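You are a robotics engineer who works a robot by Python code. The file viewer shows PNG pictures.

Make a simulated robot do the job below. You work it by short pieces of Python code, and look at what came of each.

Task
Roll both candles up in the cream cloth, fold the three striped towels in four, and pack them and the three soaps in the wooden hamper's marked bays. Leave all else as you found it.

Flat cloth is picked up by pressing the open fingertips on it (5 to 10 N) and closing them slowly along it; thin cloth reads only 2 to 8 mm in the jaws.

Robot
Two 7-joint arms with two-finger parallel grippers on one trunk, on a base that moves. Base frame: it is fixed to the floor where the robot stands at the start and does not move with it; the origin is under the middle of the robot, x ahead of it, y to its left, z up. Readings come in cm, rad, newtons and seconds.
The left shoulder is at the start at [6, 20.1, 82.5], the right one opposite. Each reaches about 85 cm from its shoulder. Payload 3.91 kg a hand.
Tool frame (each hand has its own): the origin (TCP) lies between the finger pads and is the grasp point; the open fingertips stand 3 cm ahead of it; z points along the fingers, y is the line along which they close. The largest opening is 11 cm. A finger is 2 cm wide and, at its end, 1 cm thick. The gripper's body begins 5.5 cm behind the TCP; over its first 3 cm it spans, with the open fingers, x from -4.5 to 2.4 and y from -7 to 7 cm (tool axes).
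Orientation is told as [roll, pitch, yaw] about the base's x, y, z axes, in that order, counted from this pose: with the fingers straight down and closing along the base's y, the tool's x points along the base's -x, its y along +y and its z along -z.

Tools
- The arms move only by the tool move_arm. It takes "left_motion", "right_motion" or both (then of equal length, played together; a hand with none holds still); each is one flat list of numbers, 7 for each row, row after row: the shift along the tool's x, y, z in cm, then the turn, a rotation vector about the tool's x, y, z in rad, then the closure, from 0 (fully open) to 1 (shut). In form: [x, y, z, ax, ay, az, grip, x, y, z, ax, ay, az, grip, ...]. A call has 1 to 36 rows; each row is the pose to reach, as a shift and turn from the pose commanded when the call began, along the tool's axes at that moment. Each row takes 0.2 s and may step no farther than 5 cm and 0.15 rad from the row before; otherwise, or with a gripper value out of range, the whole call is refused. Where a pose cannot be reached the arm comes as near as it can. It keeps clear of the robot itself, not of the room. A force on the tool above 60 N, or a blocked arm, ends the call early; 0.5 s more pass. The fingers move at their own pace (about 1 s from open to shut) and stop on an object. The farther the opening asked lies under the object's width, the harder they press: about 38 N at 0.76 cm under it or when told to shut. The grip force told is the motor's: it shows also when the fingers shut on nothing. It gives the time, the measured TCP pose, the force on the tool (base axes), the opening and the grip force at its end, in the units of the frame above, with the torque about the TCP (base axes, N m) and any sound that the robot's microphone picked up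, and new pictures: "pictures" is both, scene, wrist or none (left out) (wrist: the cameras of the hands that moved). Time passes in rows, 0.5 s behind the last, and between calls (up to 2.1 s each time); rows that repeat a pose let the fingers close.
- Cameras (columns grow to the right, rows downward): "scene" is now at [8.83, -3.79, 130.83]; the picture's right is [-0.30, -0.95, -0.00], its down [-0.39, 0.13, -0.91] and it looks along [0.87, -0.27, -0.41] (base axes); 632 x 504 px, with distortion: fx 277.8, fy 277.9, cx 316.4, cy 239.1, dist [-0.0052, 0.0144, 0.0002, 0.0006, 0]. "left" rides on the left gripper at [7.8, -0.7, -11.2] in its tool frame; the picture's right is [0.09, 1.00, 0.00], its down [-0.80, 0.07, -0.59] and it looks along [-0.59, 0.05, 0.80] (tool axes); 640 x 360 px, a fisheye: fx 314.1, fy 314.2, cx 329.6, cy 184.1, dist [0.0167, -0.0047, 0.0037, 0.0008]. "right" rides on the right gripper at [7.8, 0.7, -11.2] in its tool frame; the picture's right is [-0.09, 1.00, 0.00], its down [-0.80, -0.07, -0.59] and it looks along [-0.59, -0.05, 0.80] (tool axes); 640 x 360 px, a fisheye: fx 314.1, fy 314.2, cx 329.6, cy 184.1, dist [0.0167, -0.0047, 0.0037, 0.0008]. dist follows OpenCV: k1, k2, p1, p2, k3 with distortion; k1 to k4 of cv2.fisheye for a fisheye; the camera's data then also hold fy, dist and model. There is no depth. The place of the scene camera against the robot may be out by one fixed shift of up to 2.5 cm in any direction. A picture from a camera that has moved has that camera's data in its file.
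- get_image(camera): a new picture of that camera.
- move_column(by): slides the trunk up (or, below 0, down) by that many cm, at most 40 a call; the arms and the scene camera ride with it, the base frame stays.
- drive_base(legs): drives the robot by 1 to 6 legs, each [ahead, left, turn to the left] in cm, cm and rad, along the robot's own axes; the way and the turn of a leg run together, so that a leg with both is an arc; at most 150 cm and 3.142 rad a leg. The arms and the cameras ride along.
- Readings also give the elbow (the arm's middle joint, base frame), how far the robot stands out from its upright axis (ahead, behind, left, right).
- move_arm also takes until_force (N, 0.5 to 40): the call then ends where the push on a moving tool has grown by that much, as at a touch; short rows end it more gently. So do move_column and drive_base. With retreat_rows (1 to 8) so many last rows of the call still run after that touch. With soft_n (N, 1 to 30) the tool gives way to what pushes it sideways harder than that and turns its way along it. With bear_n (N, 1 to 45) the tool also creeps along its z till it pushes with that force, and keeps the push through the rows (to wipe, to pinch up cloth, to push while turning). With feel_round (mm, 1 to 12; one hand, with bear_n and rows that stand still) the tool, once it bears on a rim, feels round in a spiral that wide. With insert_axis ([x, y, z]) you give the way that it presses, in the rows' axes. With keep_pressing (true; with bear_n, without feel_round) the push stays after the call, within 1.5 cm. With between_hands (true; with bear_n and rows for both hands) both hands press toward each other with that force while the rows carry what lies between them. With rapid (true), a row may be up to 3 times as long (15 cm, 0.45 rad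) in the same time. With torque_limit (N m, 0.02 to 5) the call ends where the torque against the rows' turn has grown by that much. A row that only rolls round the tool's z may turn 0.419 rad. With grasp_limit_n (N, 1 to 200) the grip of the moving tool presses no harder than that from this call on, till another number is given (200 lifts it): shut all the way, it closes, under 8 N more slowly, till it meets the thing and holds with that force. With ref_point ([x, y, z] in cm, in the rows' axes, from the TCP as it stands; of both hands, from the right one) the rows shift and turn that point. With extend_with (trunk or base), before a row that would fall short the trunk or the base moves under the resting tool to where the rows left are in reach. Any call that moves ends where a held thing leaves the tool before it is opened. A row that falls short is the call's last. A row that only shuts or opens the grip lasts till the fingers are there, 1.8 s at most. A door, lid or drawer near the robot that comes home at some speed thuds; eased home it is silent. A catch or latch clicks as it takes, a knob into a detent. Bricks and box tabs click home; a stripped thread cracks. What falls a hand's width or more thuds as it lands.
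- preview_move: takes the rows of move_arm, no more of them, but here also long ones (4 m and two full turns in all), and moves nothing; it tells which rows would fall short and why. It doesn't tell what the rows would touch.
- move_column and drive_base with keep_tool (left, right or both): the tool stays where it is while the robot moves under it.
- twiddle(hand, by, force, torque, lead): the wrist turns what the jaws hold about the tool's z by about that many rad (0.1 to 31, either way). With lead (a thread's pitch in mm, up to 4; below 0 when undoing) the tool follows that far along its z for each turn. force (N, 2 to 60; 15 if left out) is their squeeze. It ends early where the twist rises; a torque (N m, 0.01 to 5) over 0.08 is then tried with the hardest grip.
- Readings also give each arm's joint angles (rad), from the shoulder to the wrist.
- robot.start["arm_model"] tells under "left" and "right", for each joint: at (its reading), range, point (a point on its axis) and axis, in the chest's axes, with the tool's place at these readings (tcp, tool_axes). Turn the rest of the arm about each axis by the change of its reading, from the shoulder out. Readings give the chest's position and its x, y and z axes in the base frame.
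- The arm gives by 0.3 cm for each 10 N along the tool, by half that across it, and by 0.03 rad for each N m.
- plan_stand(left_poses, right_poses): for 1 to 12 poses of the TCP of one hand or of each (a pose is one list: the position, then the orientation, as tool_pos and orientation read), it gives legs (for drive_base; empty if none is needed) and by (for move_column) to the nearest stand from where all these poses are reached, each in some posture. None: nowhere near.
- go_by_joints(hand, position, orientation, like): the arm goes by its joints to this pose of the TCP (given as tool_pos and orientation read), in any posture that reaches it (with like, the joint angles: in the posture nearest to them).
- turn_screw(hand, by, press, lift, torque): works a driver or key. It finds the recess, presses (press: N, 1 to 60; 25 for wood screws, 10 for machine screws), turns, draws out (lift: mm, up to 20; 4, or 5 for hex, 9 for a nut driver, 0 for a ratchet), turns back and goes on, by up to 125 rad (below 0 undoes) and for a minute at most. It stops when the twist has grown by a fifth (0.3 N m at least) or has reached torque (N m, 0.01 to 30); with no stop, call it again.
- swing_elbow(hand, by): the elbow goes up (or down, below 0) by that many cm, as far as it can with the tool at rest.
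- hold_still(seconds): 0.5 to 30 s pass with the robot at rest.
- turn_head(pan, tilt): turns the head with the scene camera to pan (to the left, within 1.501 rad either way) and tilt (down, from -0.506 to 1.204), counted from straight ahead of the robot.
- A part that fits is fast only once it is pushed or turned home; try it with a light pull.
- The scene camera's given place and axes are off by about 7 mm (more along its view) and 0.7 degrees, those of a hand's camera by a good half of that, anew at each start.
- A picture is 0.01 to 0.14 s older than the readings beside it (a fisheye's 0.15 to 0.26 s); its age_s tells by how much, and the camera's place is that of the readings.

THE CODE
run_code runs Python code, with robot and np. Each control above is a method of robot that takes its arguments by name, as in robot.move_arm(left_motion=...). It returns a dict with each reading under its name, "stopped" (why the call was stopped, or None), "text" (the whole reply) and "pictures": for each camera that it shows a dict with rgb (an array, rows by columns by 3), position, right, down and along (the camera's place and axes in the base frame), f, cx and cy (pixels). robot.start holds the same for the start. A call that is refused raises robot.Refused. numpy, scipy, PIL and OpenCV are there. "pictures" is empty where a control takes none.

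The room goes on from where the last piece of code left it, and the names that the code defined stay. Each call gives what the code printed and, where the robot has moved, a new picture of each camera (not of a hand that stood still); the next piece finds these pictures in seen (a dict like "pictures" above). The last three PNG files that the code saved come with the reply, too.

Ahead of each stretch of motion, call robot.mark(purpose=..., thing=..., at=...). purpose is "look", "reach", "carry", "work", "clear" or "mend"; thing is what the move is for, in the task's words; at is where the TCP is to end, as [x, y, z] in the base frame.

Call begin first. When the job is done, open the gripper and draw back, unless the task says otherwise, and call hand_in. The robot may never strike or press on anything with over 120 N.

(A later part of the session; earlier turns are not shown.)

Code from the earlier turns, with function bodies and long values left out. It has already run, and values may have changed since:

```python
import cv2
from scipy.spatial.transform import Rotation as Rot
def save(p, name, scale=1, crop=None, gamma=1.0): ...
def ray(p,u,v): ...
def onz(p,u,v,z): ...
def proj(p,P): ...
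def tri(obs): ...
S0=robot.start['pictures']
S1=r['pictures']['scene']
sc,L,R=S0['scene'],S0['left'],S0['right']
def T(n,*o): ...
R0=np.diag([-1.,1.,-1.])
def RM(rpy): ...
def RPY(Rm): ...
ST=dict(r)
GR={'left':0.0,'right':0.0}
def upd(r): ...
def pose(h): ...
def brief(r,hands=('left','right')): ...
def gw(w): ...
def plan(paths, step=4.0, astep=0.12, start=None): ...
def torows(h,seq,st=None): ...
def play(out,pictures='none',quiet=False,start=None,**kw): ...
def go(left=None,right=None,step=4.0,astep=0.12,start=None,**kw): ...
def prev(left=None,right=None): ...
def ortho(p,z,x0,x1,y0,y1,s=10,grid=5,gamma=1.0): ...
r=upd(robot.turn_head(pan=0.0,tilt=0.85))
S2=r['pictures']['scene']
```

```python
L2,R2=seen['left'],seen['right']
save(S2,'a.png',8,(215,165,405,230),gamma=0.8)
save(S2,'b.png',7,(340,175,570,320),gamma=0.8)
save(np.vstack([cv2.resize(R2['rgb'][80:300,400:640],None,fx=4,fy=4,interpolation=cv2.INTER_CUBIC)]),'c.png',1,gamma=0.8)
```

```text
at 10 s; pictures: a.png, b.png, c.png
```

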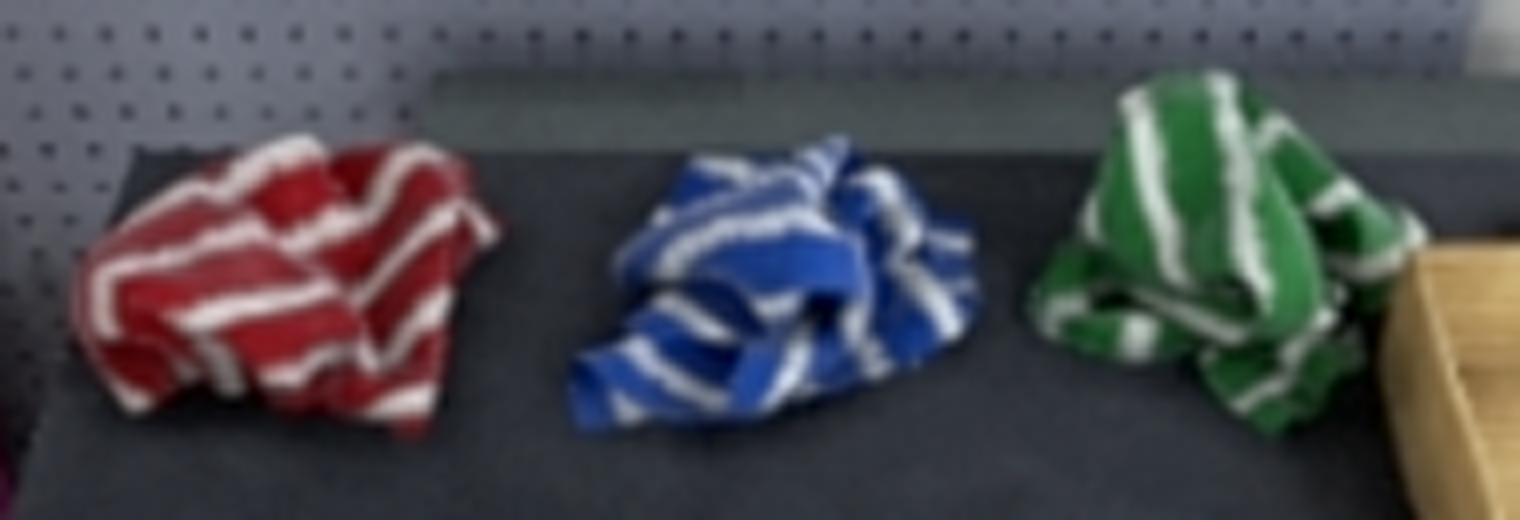

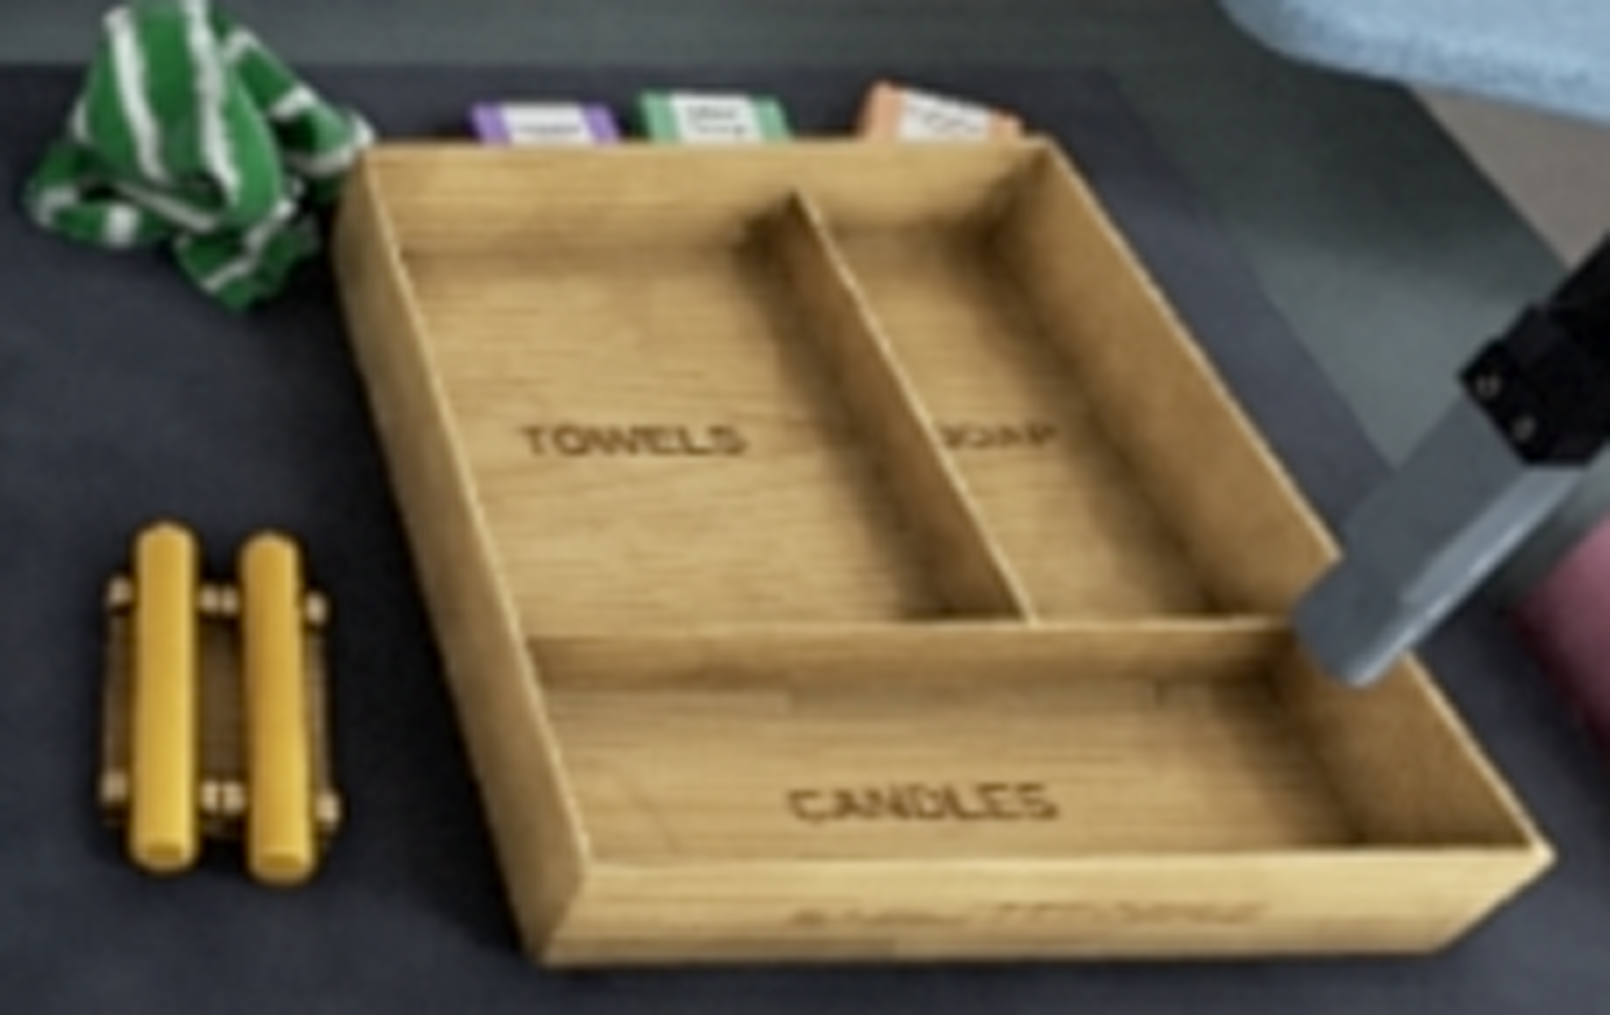

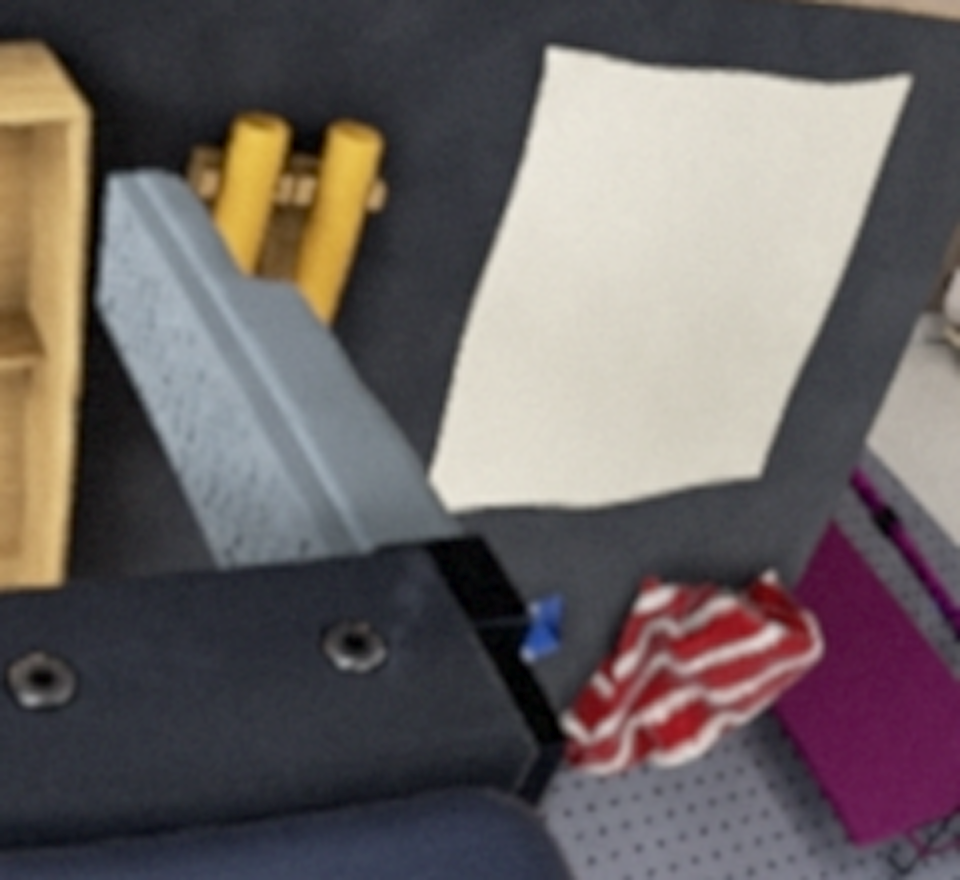

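```python
V={'sc':sc,'S1':S1,'S2':S2,'L':L,'R':R,'L2':L2,'R2':R2}
OB={
'cNR':{'L':(493.2,124.4),'S1':(323.8,302),'S2':(324.7,311),'R2':(536.6,91.1),'L2':(84,97)},
'cNL':{'L':(627.7,153.7),'S1':(235.2,265.2),'S2':(224.7,310),'R2':(627.6,98.4),'L2':(218,96)},
'cFL':{'S2':(244.3,235),'R2':(590.1,198.6)},
'cFR':{'S2':(326.2,236),'R':(605.3,235.3)},
'bNL':{'S2':(185,321),'L2':(283,74)},
'bNR':{'sc':(470,404),'R':(237.7,119.3),'S2':(598,325),'R2':(142,105)},
'hFLb':{'sc':(267,454.7),'L':(266.5,100),'R':(569.7,123.3),'S1':(429.2,345.7),'S2':(416.7,312.6),'R2':(410.5,90)},
'hFRb':{'sc':(417.3,401.3),'L':(28.9,110.5),'R':(333.7,139.7),'S2':(545.3,310),'R2':(205,114)},
'hFRt':{'sc':(421.3,380.3),'R':(333.5,171),'S2':(561.6,296.8),'R2':(189,133)},
'hBRt':{'sc':(345.3,283.6),'S2':(489.3,194.8),'S1':(601,248.5)},
'hBLt':{'sc':(244,304.3),'S2':(391.6,195.4)},
}
def sheet(items,hw=12,s=7,cols=7):
    tiles=[]
    for name,p,(u,v) in items:
        M=np.array([[s,0,(hw-u)*s],[0,s,(hw-v)*s]],float)
        t=cv2.warpAffine(p['rgb'],M,(2*hw*s,2*hw*s),flags=cv2.INTER_CUBIC); t=(255*(t/255.)**0.75).astype(np.uint8)
        c=hw*s; cv2.circle(t,(c,c),2,(255,0,0),-1); cv2.putText(t,name,(2,14),0,0.5,(0,255,0),1,cv2.LINE_AA); tiles.append(t)
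    while len(tiles)%cols: tiles.append(np.zeros_like(tiles[0]))
    return np.vstack([np.hstack(tiles[i:i+cols]) for i in range(0,len(tiles),cols)])
save(sheet([(k+' '+v,V[v],uv) for k in OB for v,uv in OB[k].items()]),'a.png')
for k in OB: print(k,*tri([(V[v],*uv) for v,uv in OB[k].items()]))
```

```text
cNR [41.73 20.04 70.82] [0.7, 0.48, 0.35, 0.61, 0.31]
cNL [42.05 47.   70.56] [0.71, 0.81, 0.4, 0.55, 0.59]
cFL [68.8  45.83 71.51] [0.64, 0.64]
cFR [68.51 18.79 71.26] [0.56, 0.56]
bNL [39.02 57.39 68.44] [0.56, 0.56]
bNR [ 39.5  -51.48  69.17] [0.58, 0.58, 0.75, 0.82]
hFLb [41.82 -4.38 70.74] [0.19, 0.6, 0.5, 0.51, 0.75, 0.45]
hFRb [ 42.89 -39.12  70.49] [0.37, 0.14, 0.68, 0.74, 0.42]
hFRt [ 43.13 -39.27  77.15] [0.47, 0.65, 0.73, 0.48]
hBRt [ 81.22 -37.01  77.98] [0.38, 0.46, 0.22]
hBLt [80.62 -3.46 77.88] [0.17, 0.17]
at 10 s; pictures: a.png
```

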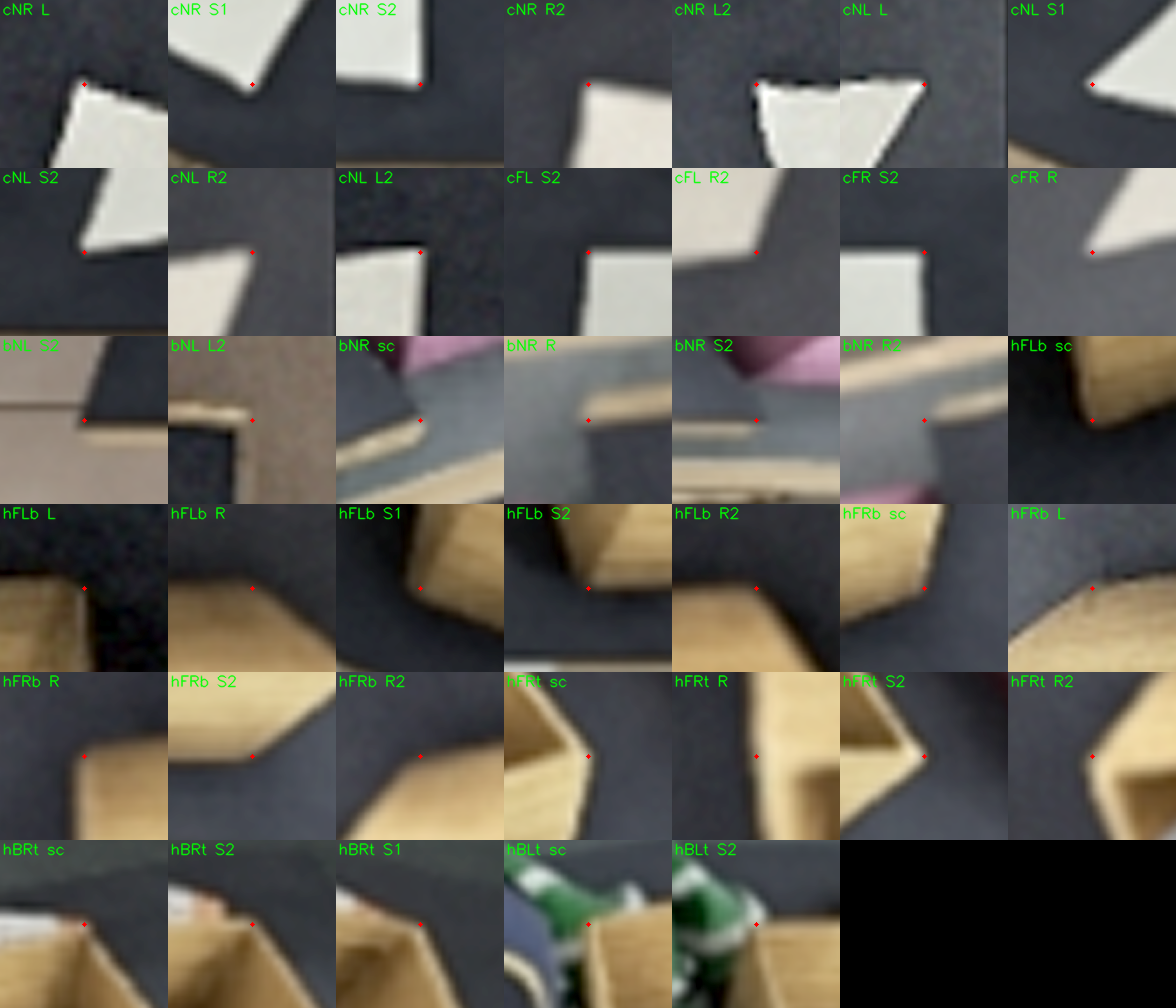

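```python
from scipy.optimize import least_squares
OB['cNR'].update({'L':(492.3,124.2),'S1':(323.8,303),'S2':(324.8,311.6),'R2':(536.4,91.0),'L2':(83.7,96.6)})
OB['cNL'].update({'S1':(234.3,265.4),'S2':(224.1,309.9),'R2':(627.9,98.4),'L2':(218.4,95.3)})
OB['cFR'].update({'R':(604.6,235.8)}); OB['cFL'].update({'S2':(244.1,234.8),'R2':(590.0,198.8)})
OB['bNL']={'S2':(184.6,321.9),'L2':(280.7,75.2)}
OB['bNR']={'sc':(470,404.2),'R':(237.3,119.8),'S2':(597.7,325.2),'R2':(142,105.3)}
OB['hFLb'].update({'L':(266.5,98.5),'S2':(416.8,312.6),'S1':(428.8,346.5),'sc':(267,455.3)})
OB['hFRb'].update({'R':(332.8,139.7),'sc':(417.2,401.6),'S2':(545.3,310.4)})
CAM={'sc':'scene','S1':'scene','S2':'scene','L':'left','L2':'left','R':'right','R2':'right'}
CAL={'scene':np.zeros(9),'left':np.zeros(6),'right':np.zeros(6)}
def fix(p,cam,cal=None):
    c=(cal or CAL)[cam]; q=dict(p); M=np.stack([p['right'],p['down'],p['along']],1)
    U,_,Vt=np.linalg.svd(M); M=U@Vt
    q['position']=np.array(p['position'])+M@c[:3]+(c[6:9] if cam=='scene' else 0)
    M2=M@Rot.from_rotvec(c[3:6]).as_matrix(); q['right'],q['down'],q['along']=M2.T
    return q
def drawfingers(p,pos,ori,w,s=3):
    im=cv2.resize(p['rgb'],None,fx=s,fy=s,interpolation=cv2.INTER_CUBIC); Rm=RM(ori)
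    for sg in(-1,1):
        P=[np.array(pos)+Rm@np.array(a) for a in [(-1,sg*w/2,3),(1,sg*w/2,3),(1,sg*(w/2+1),3),(-1,sg*(w/2+1),3)]]
        uv=((proj(p,P)+.5)*s-.5).round().astype(np.int32); cv2.polylines(im,[uv],True,(255,0,0),1)
    return im
s0=robot.start
a=drawfingers(L,s0['left_tool_pos'],s0['left_orientation'],11,5)[500:900,800:2500]
b=drawfingers(R,s0['right_tool_pos'],s0['right_orientation'],11,5)[500:900,800:2500]
save(np.vstack([a,b]),'a.png',gamma=0.8)
```

```text
at 10 s; pictures: a.png
```

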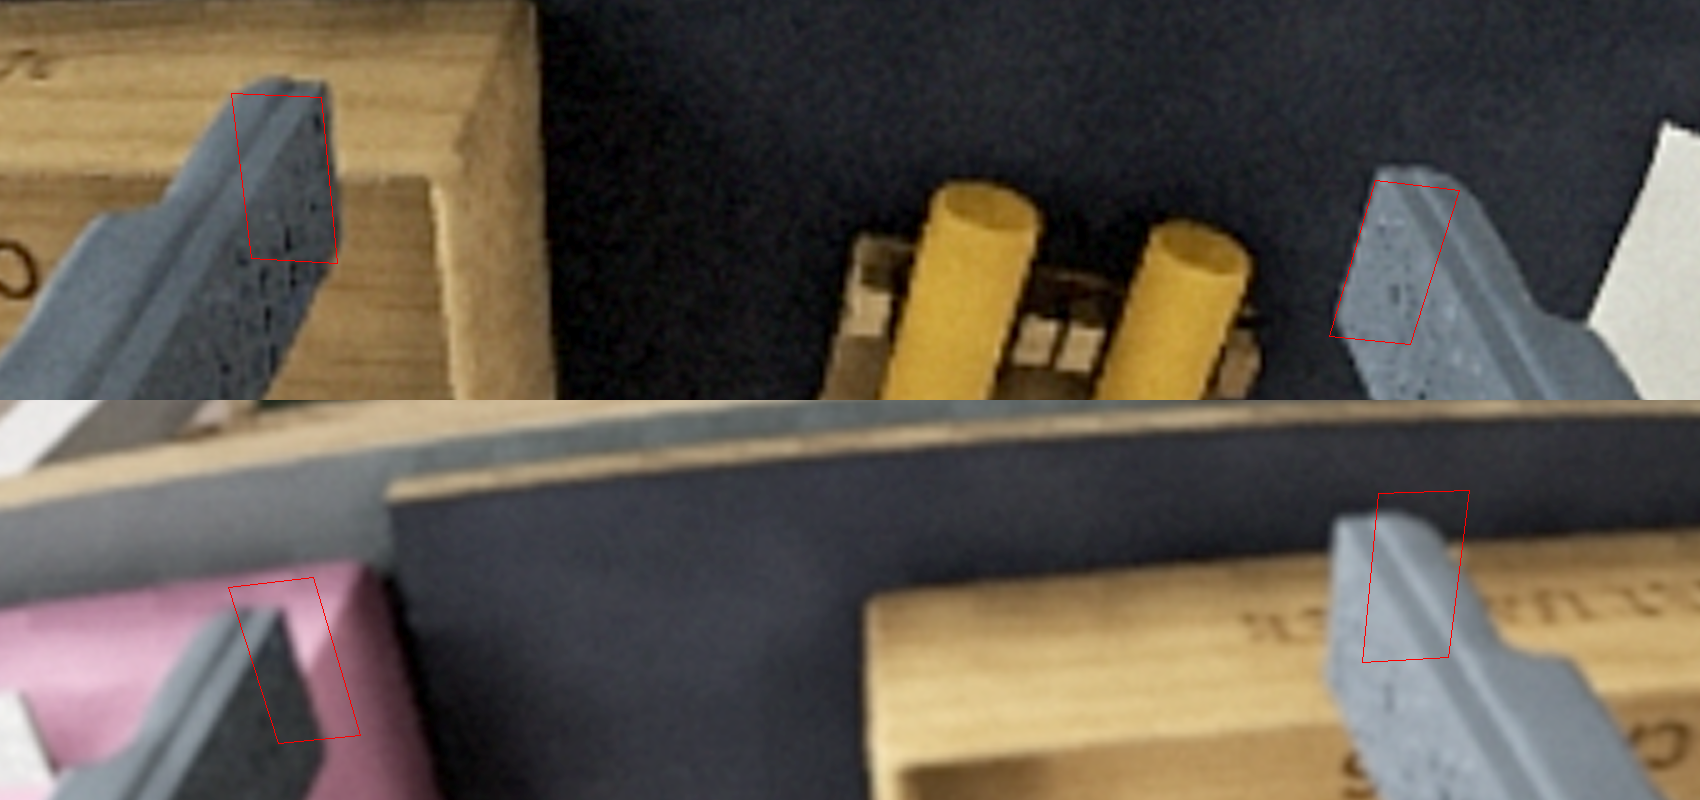

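```python
def c5(u,v): return ((u+800+.5)/5-.5,(v+500+.5)/5-.5)
KN=[]
for view,h,uvs in (('L','left',[(327,84),(341,258),(1380,168),(1335,328)]),('R','right',[(282,207),(327,362),(1338,116),(1326,285)])):
    Rm=RM(s0[h+'_orientation']);p0=np.array(s0[h+'_tool_pos'])
    for a,uv in zip([(1,-5.5,3),(-1,-5.5,3),(1,5.5,3),(-1,5.5,3)],uvs): KN.append((view,p0+Rm@np.array(a),c5(*uv),1.0))
ONTAB={'cNR':0.2,'cNL':0.2,'cFL':0.2,'cFR':0.2,'bNL':0,'bNR':0,'hFLb':0,'hFRb':0}
def ba(ztab=None):
    keys=list(OB); X0=np.array([tri([(V[v],*uv) for v,uv in OB[k].items()])[0] for k in keys])
    def un(x): return {'scene':x[:9],'left':x[9:15],'right':x[15:21]},x[21],x[22:].reshape(-1,3)
    def f(x):
        cal,zt,X=un(x); F={v:fix(V[v],CAM[v],cal) for v in V}; e=[]
        for k,P in zip(keys,X):
            for v,uv in OB[k].items(): e+=list((proj(F[v],P)[0]-uv)/0.6)
            if k in ONTAB: e.append((P[2]-zt-ONTAB[k])/0.15)
        for v,P,uv,sg in KN: e+=list((proj(F[v],P)[0]-uv)/sg)
        e+=list(x[:3]/0.5)+list(x[3:6]/0.009)+list(x[6:9]/1.2)
        for o in(9,15): e+=list(x[o:o+3]/0.3)+list(x[o+3:o+6]/0.005)
        if ztab: e.append((zt-ztab)/0.08)
        return np.array(e)
    s=least_squares(f,np.r_[np.zeros(21),70.7,X0.ravel()],loss='soft_l1',f_scale=2)
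    cal,zt,X=un(s.x); CAL.update(cal)
    print('rms',np.sqrt(np.mean(s.fun**2)),'zt',zt)
    for c in cal: print(c,np.round(cal[c][:3],2),np.round(np.degrees(cal[c][3:6]),2),np.round(cal[c][6:],2))
    for k,P in zip(keys,X): print(k,P)
    return zt
ZT=ba()
F2=fix(S2,'scene')
a=drawfingers(F2,ST['left_tool_pos'],ST['left_orientation'],11,5)[1100:1500,0:700]
b=drawfingers(F2,ST['right_tool_pos'],ST['right_orientation'],11,5)[1100:1500,2460:3160]
Fs=fix(sc,'scene')
c=drawfingers(Fs,s0['left_tool_pos'],s0['left_orientation'],11,5)[1950:2350,750:1450]
d=drawfingers(Fs,s0['right_tool_pos'],s0['right_orientation'],11,5)[1650:2050,2050:2750]
save(np.vstack([np.hstack([a,b]),np.hstack([c,d])]),'a.png',gamma=0.8)
```

```text
rms 0.6630286093204917 zt 70.76648334515853
scene [-0.3   0.01 -0.29] [ 0.69 -0.18 -0.61] [-0.79  0.53  0.36]
left [-0.13  0.05  0.02] [-0.2   0.2  -0.04] []
right [ 0.3  -0.17 -0.08] [ 0.4   0.33 -0.14] []
cNR [41.64 20.63 70.94]
cNL [41.73 47.82 70.92]
cFL [69.29 47.6  70.98]
cFR [69.01 20.02 71.  ]
bNL [38.19 57.51 70.74]
bNR [ 39.13 -50.28  70.68]
hFLb [41.67 -3.83 70.87]
hFRb [ 42.9 -38.7  70.8]
hFRt [ 43.01 -38.73  77.71]
hBRt [ 83.83 -37.3   77.77]
hBLt [82.21 -2.69 77.82]
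at 10 s; pictures: a.png
```

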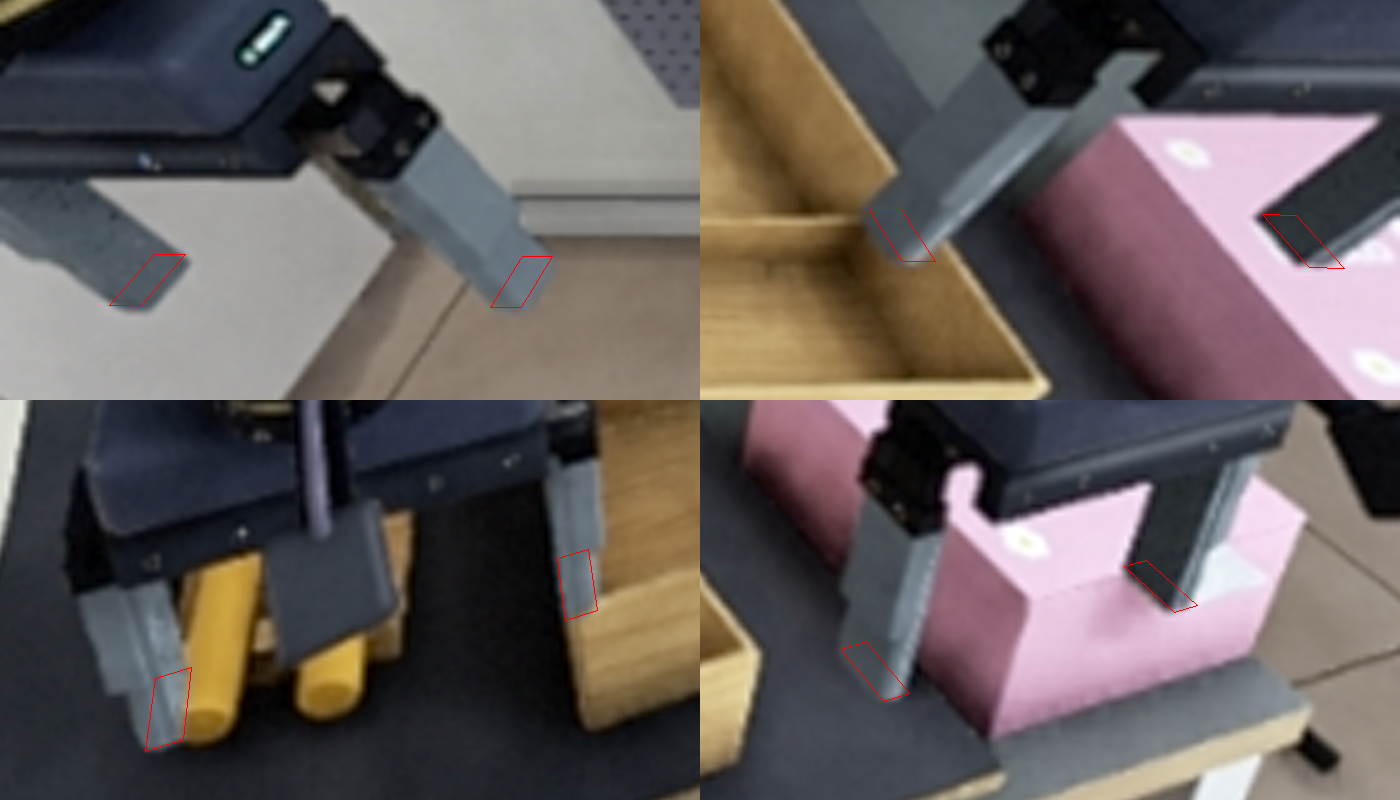

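```python
FL,FR,FL2,FR2=fix(L,'left'),fix(R,'right'),fix(L2,'left'),fix(R2,'right')
T('R near',(FL,891.5/2.5,354/2.5),(FR,1523/2.5,366/2.5),(F2,340+281/7-.4,175+860/7-.4),(FR2,400+262/4-.4,80+124/4-.4),(Fs,648/3,250+597/3))
T('L near',(FL,999/2.5,373/2.5),(FR,1562/2.5,372/2.5),(F2,340+163/7-.4,175+850/7-.4),(FR2,400+356/4-.4,80+133/4-.4),(Fs,576/3,250+612/3))
ims=[ortho(p,72.9,40,68,-4,16,20,2,0.8) for p in (FL,FR2,F2,FL2)]
save(np.hstack(ims),'a.png')
save(ortho(F2,70.9,30,105,-50,65,12,5,0.8),'b.png')
```

```text
R near [45.01  5.58 72.35] [0.09, 0.04, 0.22, 0.06, 0.09]
L near [45.42 10.08 72.43] [0.12, 0.07, 0.22, 0.05, 0.28]
at 10 s; pictures: a.png, b.png
```

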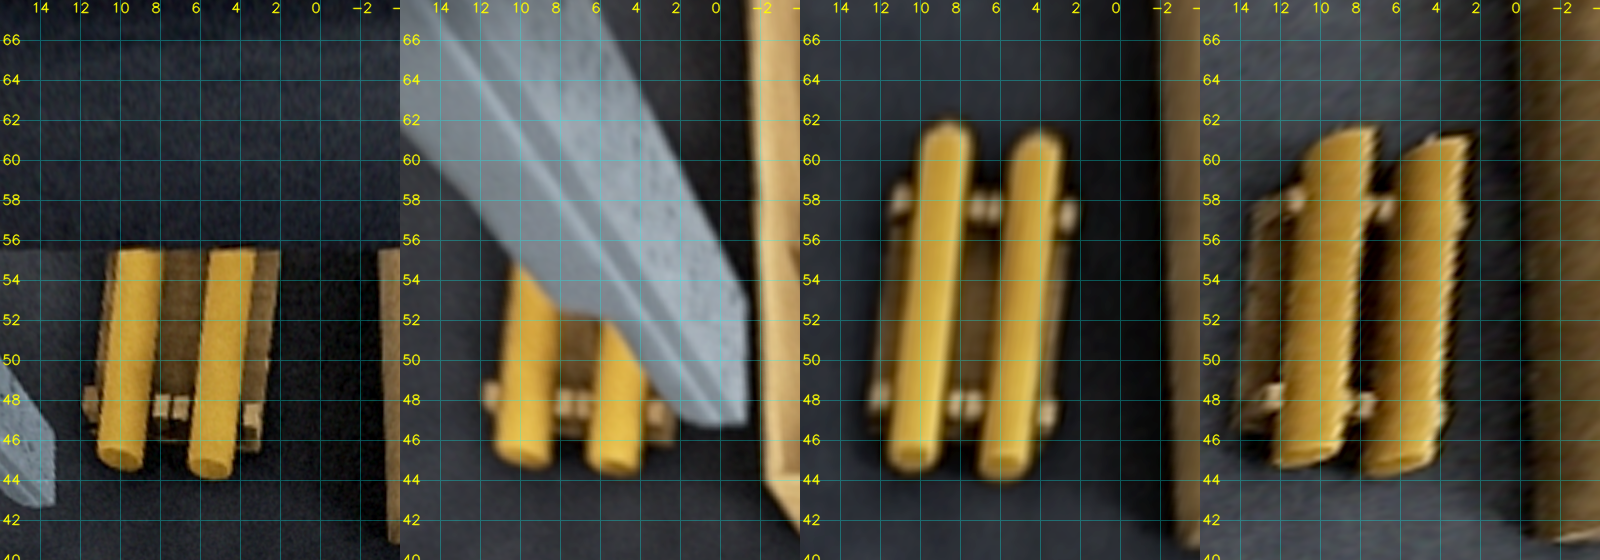

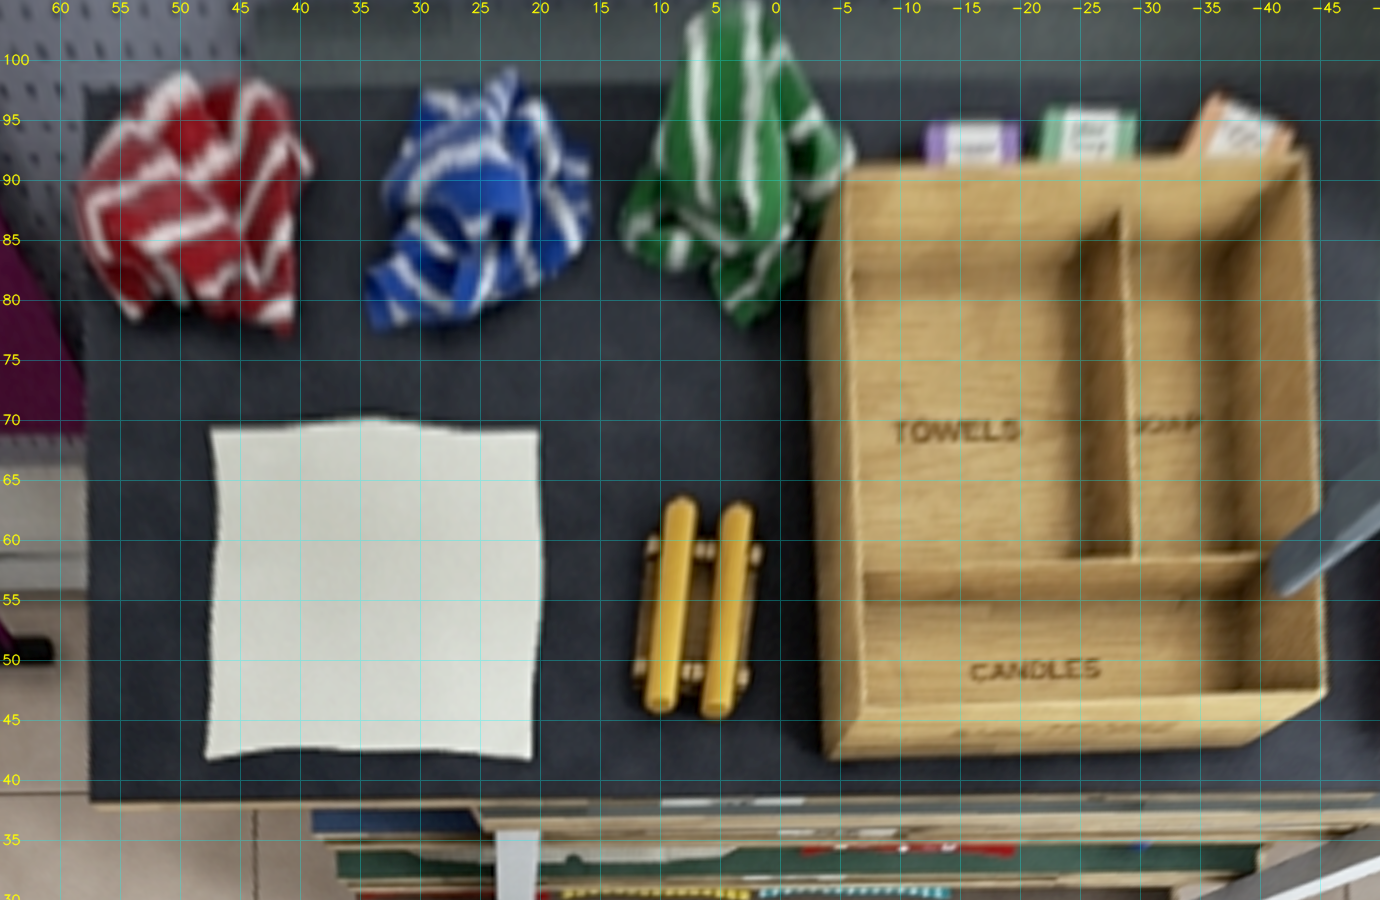

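```python
save(S2,'a.png',5,(170,310,500,460),gamma=0.8)
print('leg foot',onz(F2,319,393.5,0),'right leg foot',onz(F2,516,396,0))
F1=fix(S1,'scene')
T('leg foot',(F2,314.5,393.5),(F1,310.5,410))
T('table corner',(F2,306,326),(F1,301,311),(FL,1318/2.5,231/2.5))
for z in (10,15,20,25,30): print(z,onz(F2,320,407.5,z))
H=np.pi/2
prev(right=[([53,4.8,84],[0,0,-0.1]),([53,4.8,74.6],None),([53,4.8,82],None),([58,34,82],[0,0,H]),([58,34,74.4],None),([58,34,80],None),([67,25,80],None),([67,25,73.8],None),([57,25,86],[0,-0.4,H]),([47,25,76],[0,-0.7,H])])
prev(left=[([67,43,80],[0,0,-H]),([67,43,73.8],None),([57,43,86],[0,-0.4,-H]),([47,43,76],[0,-0.7,-H])])
print(RM([0,-0.7,H]), Rot.from_euler('y',-0.7).as_matrix()@RM([0,0,H]))
```

```text
leg foot [37.99 21.41  0.  ] right leg foot [ 38.52 -66.68   0.  ]
leg foot [38.45 23.47 -2.8 ] [0.15, 0.15]
table corner [38.04 25.42 69.03] [0.33, 0.27, 0.43]
10 [30.63 21.09 10.  ]
15 [29.69 21.15 15.  ]
20 [28.74 21.22 20.  ]
25 [27.8  21.29 25.  ]
30 [26.85 21.36 30.  ]
every row is in reach
every row is in reach
[[-0.   -1.    0.  ]
 [-0.76  0.    0.64]
 [-0.64  0.   -0.76]] [[-0.   -0.76  0.64]
 [-1.    0.    0.  ]
 [-0.   -0.64 -0.76]]
at 10 s; pictures: scene, a.png
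```

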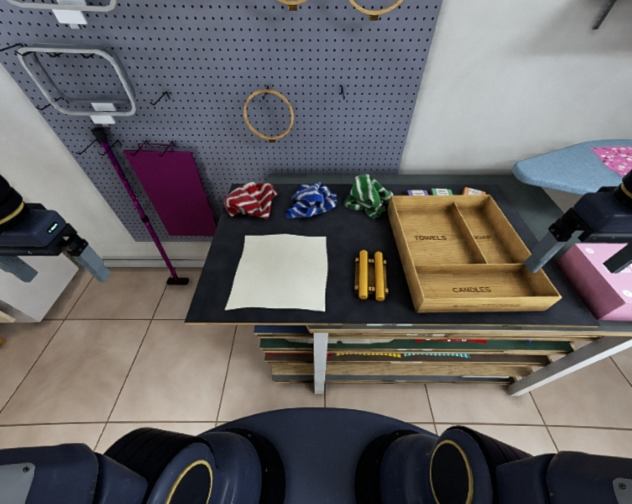

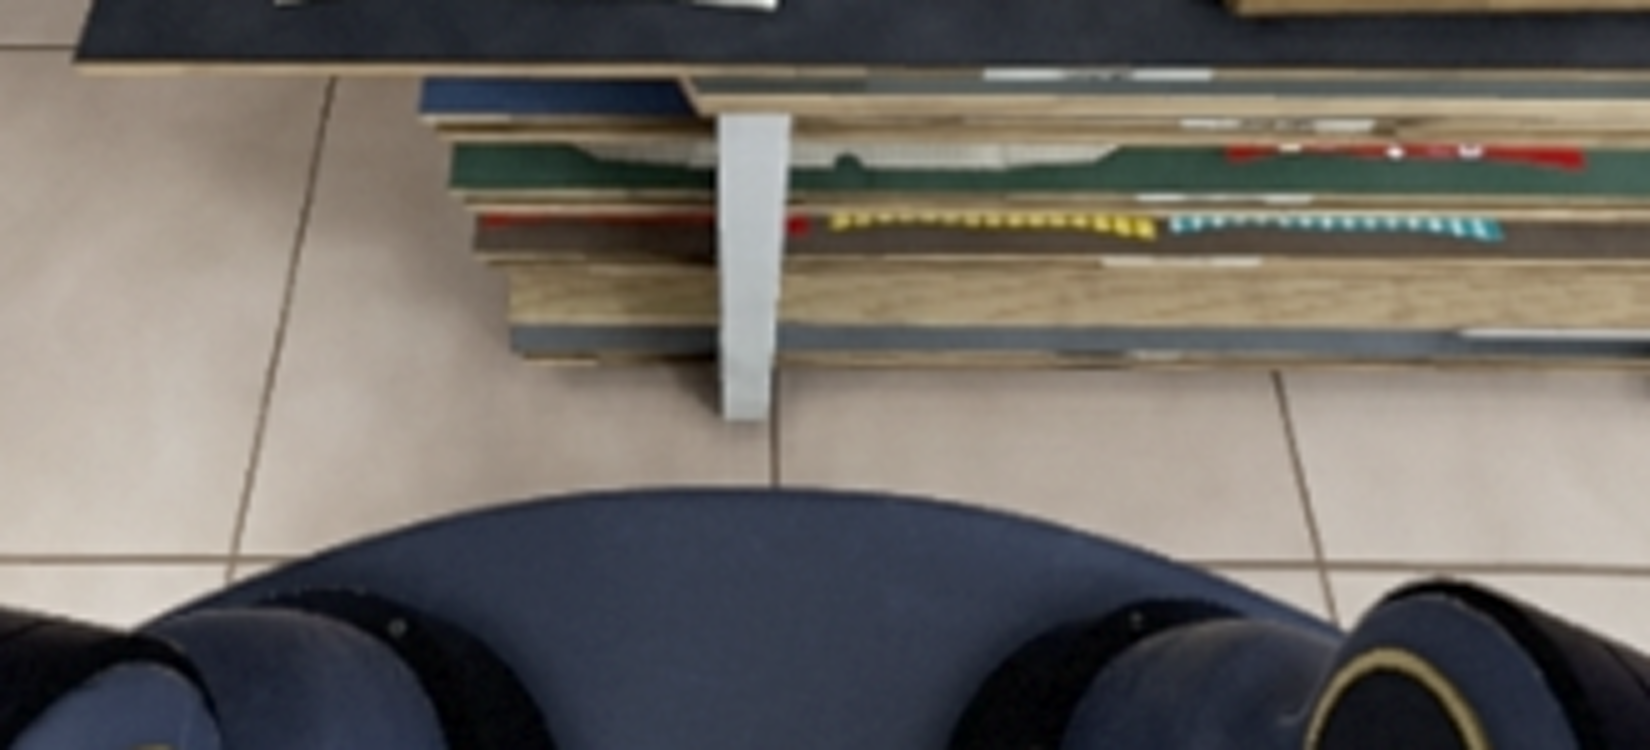

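```python
def O(yaw=0,fwd=0,lft=0): return Rot.from_euler('y',-fwd).as_matrix()@Rot.from_euler('x',lft).as_matrix()@RM([0,0,yaw])
def pic(r,c): return fix(r['pictures'][c],c)
def shot(c): return fix(robot.get_image(camera=c)['pictures'][c],c)
robot.mark(purpose="reach",thing="first candle",at=[53.4,9.3,74.6])
r=go(right=[([50,6,90],O(-0.1),gw(4.5)),([53.4,9.3,80],O(-0.1),gw(3.4))],pictures='wrist')
P=shot('right')
save(np.hstack([ortho(P,72.4,40,68,-2,18,25,1,0.8)]),'a.png')
```

```text
right pos [53.35, 9.28, 80.15] ori [-0.003, -0.002, -0.101] F [-0.1, 0.0, 0.1] w 3.4 gf 0.1 elb [30.6, -3.5, 118.1]
t 13.7 stopped None
["right joints allow a turn about the tool's z of: [3.316, -4.014]"]
at 14 s; pictures: scene, right, a.png
```

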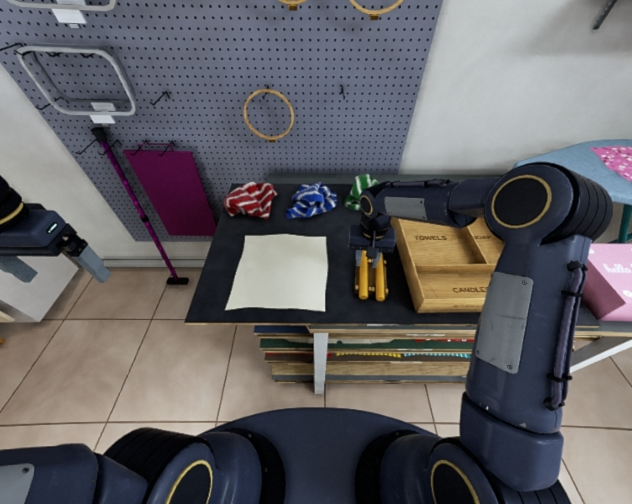

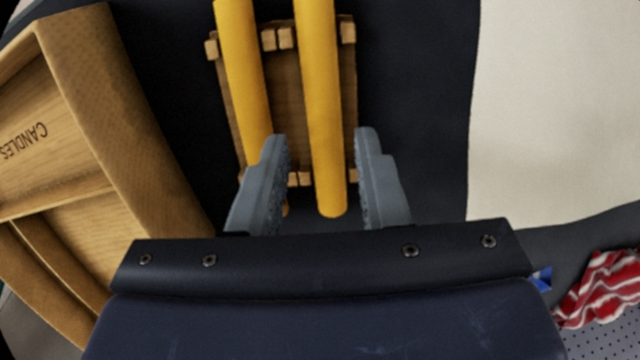

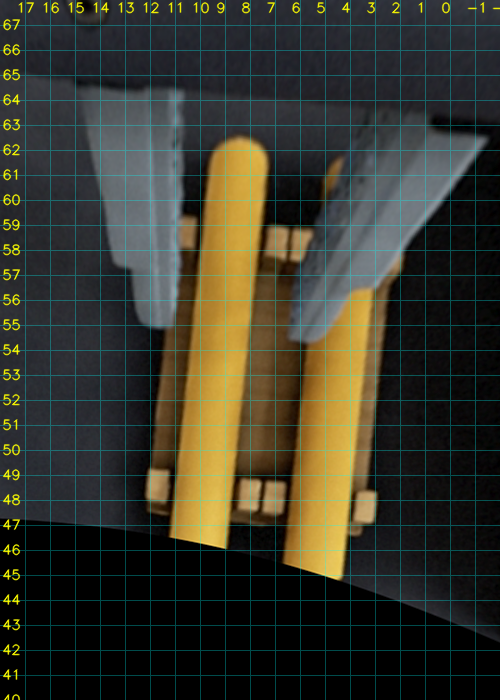

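```python
r=go(right=[([53.4,9.38,74.6],O(-0.1),gw(3.4),3)],until_force=6)
r=go(right=[(None,None,1.0)],grasp_limit_n=15)
```

```text
right pos [53.39, 9.41, 74.77] ori [0.004, -0.002, -0.101] F [0.0, -0.6, 4.5] w 3.43 gf 0.2 elb [32.8, -3.2, 115.4]
t 16.2 stopped None
["right joints allow a turn about the tool's z of: [3.316, -4.014]"]
right pos [53.42, 9.46, 74.77] ori [0.002, -0.002, -0.1] F [-0.8, 0.4, 7.1] w 2.11 gf 14.3 elb [32.8, -3.1, 115.4]
t 17.7 stopped None
["right joints allow a turn about the tool's z of: [3.316, -4.014]"]
at 18 s; pictures: scene, right
```

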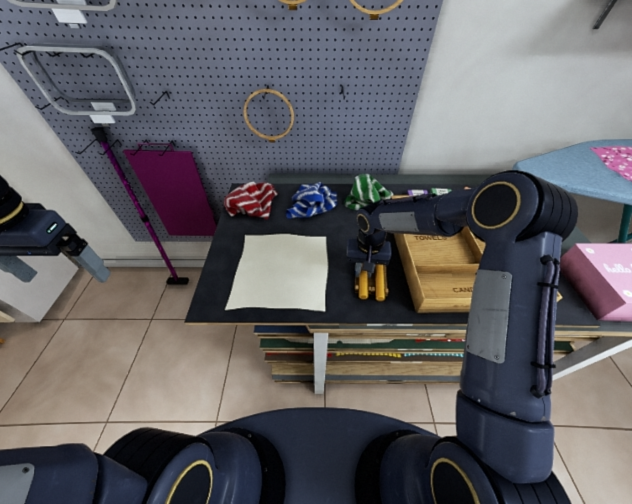

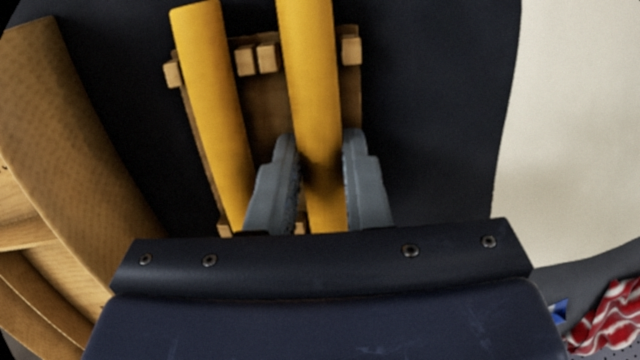

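```python
robot.mark(purpose="carry",thing="first candle",at=[58,33.7,74.2])
r=go(right=[([53.4,9.4,79],O(-0.1),1.0,2),([55,17,81],O(0.4)),([58,33.7,79],O(H)),([58,33.7,75.6],O(H),None,2)],astep=0.14)
r=go(right=[([58,33.7,73.6],O(H),None,10)],until_force=2.0,pictures='wrist')
```

```text
right pos [57.93, 33.72, 75.38] ori [0.005, 0.0, 1.573] F [0.0, -0.1, -0.6] w 2.08 gf 13.9 elb [37.1, 11.8, 104.2]
t 21.6 stopped None
["right joints allow a turn about the tool's z of: [4.014, -2.269]"]
right pos [58.04, 33.68, 74.41] ori [0.005, 0.0, 1.571] F [0.1, 0.1, 0.2] w 2.08 gf 14.5 elb [37.3, 11.9, 103.7]
t 23.5 stopped stopped in row 7 (right hand): the force on the tool changed by as much as was asked; the commanded pose now lies on the row's line, as far along as the tool got
["right joints allow a turn about the tool's z of: [4.014, -2.269]", "stopped in row 7 (right hand): the force on the tool changed by as much as was asked; the commanded pose now lies on the row's line, as far along as the tool got"]
at 23 s; pictures: scene, right
```

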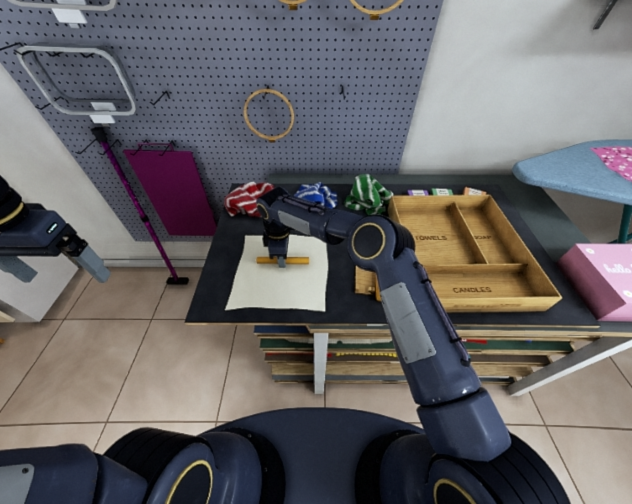

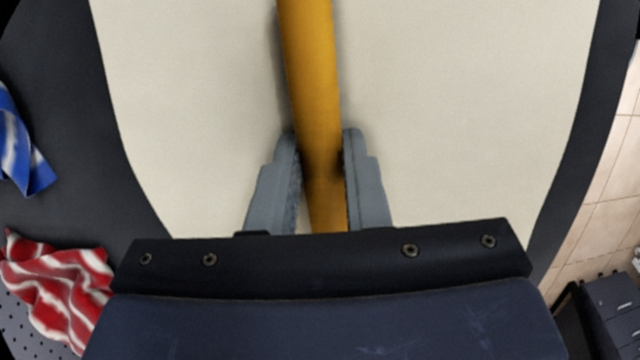

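```python
robot.mark(purpose="clear",thing="first candle",at=[58,33.7,79])
GR['right']=gw(2.1)
r=go(right=[(None,None,gw(3.2),4),(None,None,None,1),([58,33.7,79],O(H),None,2)],quiet=True)
robot.mark(purpose="reach",thing="second candle",at=[53,4.9,75])
r=go(right=[([55,15,81],O(0.4),gw(3.4)),([53,4.9,79],O(-0.1))],astep=0.14,pictures='both')
P=shot('right'); S=shot('scene')
save(ortho(P,72.7,40,68,-2,18,25,1,0.8),'a.png')
save(ortho(S,72.1,36,76,0,54,18,2,0.8),'b.png')
```

```text
right pos [52.98, 4.89, 78.8] ori [0.007, -0.002, -0.103] F [0.0, 0.2, -0.2] w 3.48 gf 0.0 elb [30.0, -5.8, 118.0]
t 28.7 stopped None
["right joints allow a turn about the tool's z of: [3.491, -3.84]"]
at 29 s; pictures: scene, right, a.png, b.png
```

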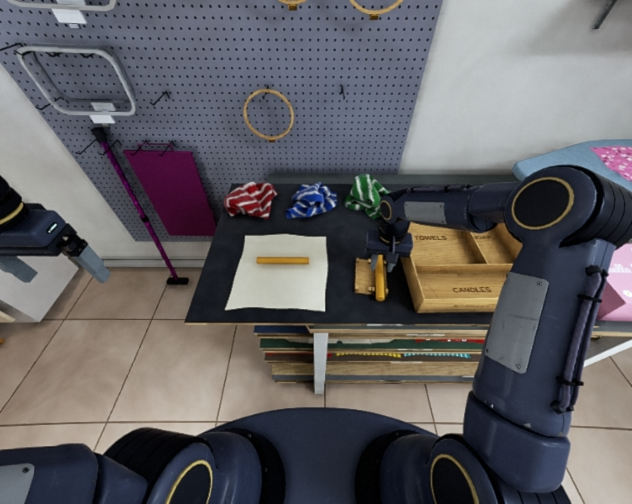

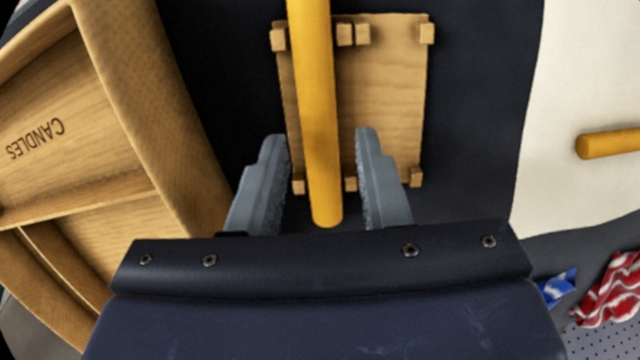

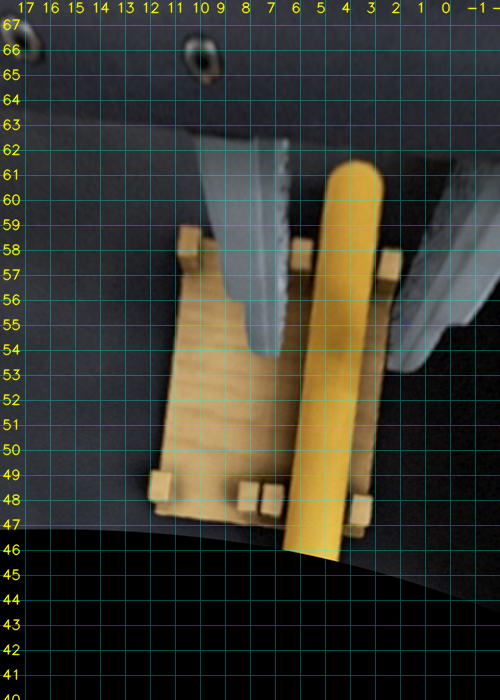

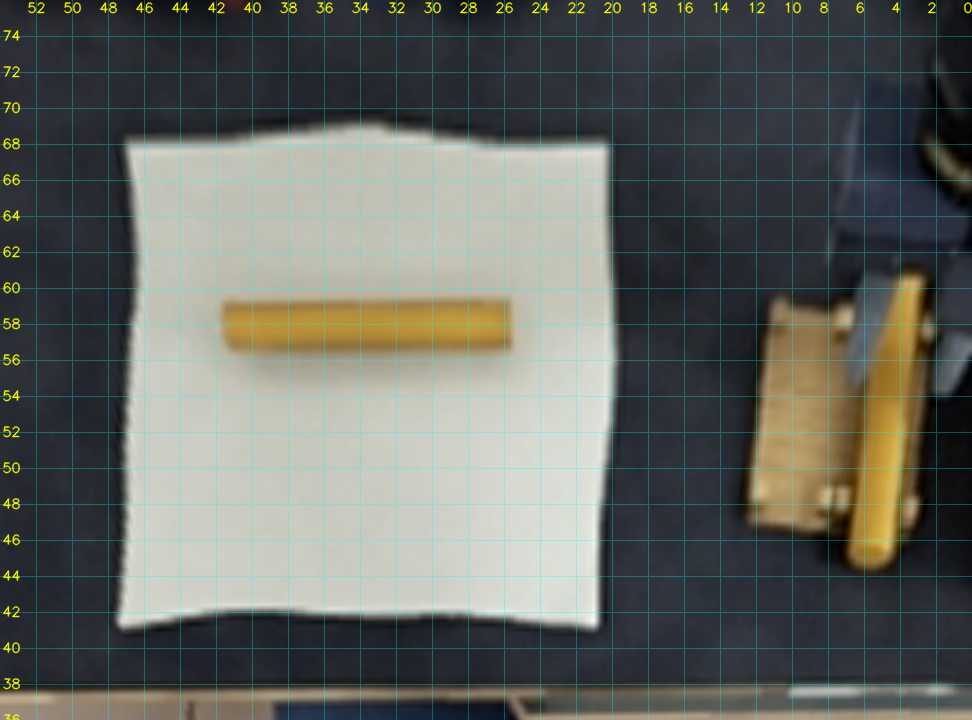

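```python
r=go(right=[([53,4.85,75.0],O(-0.1),gw(3.4),3),(None,None,None,1)],quiet=True)
r=go(right=[(None,None,1.0)],grasp_limit_n=15)
assert 1.9<r['right_gripper_width']<2.4
robot.mark(purpose="carry",thing="second candle",at=[54.1,33.7,74.6])
r=go(right=[([53,4.85,79.5],O(-0.1),1.0,2),([53.5,15,81],O(0.4)),([54.1,33.7,79.5],O(H)),([54.1,33.7,75.8],O(H),None,2)],astep=0.14)
r=go(right=[([54.1,33.7,74.3],O(H),None,10)],until_force=1.5,pictures='wrist')
```

```text
right pos [53.0, 4.74, 75.05] ori [0.002, 0.002, -0.101] F [0.0, 0.1, 0.0] w 2.11 gf 14.0 elb [31.7, -5.5, 116.2]
t 31.3 stopped None
["right joints allow a turn about the tool's z of: [3.491, -3.84]"]
right pos [53.96, 33.84, 75.6] ori [-0.007, 0.005, 1.574] F [0.0, 0.1, -0.6] w 2.08 gf 14.4 elb [36.6, 10.1, 107.2]
t 35.1 stopped None
["right joints allow a turn about the tool's z of: [4.189, -2.443]"]
right pos [54.1, 33.65, 74.62] ori [0.004, -0.002, 1.573] F [0.0, 0.3, -0.4] w 2.08 gf 14.7 elb [36.9, 10.0, 106.6]
t 37.6 stopped stopped in row 10 (right hand): the force on the tool changed by as much as was asked; the commanded pose now lies on the row's line, as far along as the tool got
["right joints allow a turn about the tool's z of: [4.189, -2.443]", "stopped in row 10 (right hand): the force on the tool changed by as much as was asked; the commanded pose now lies on the row's line, as far along as the tool got"]
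at 38 s; pictures: scene, right
```

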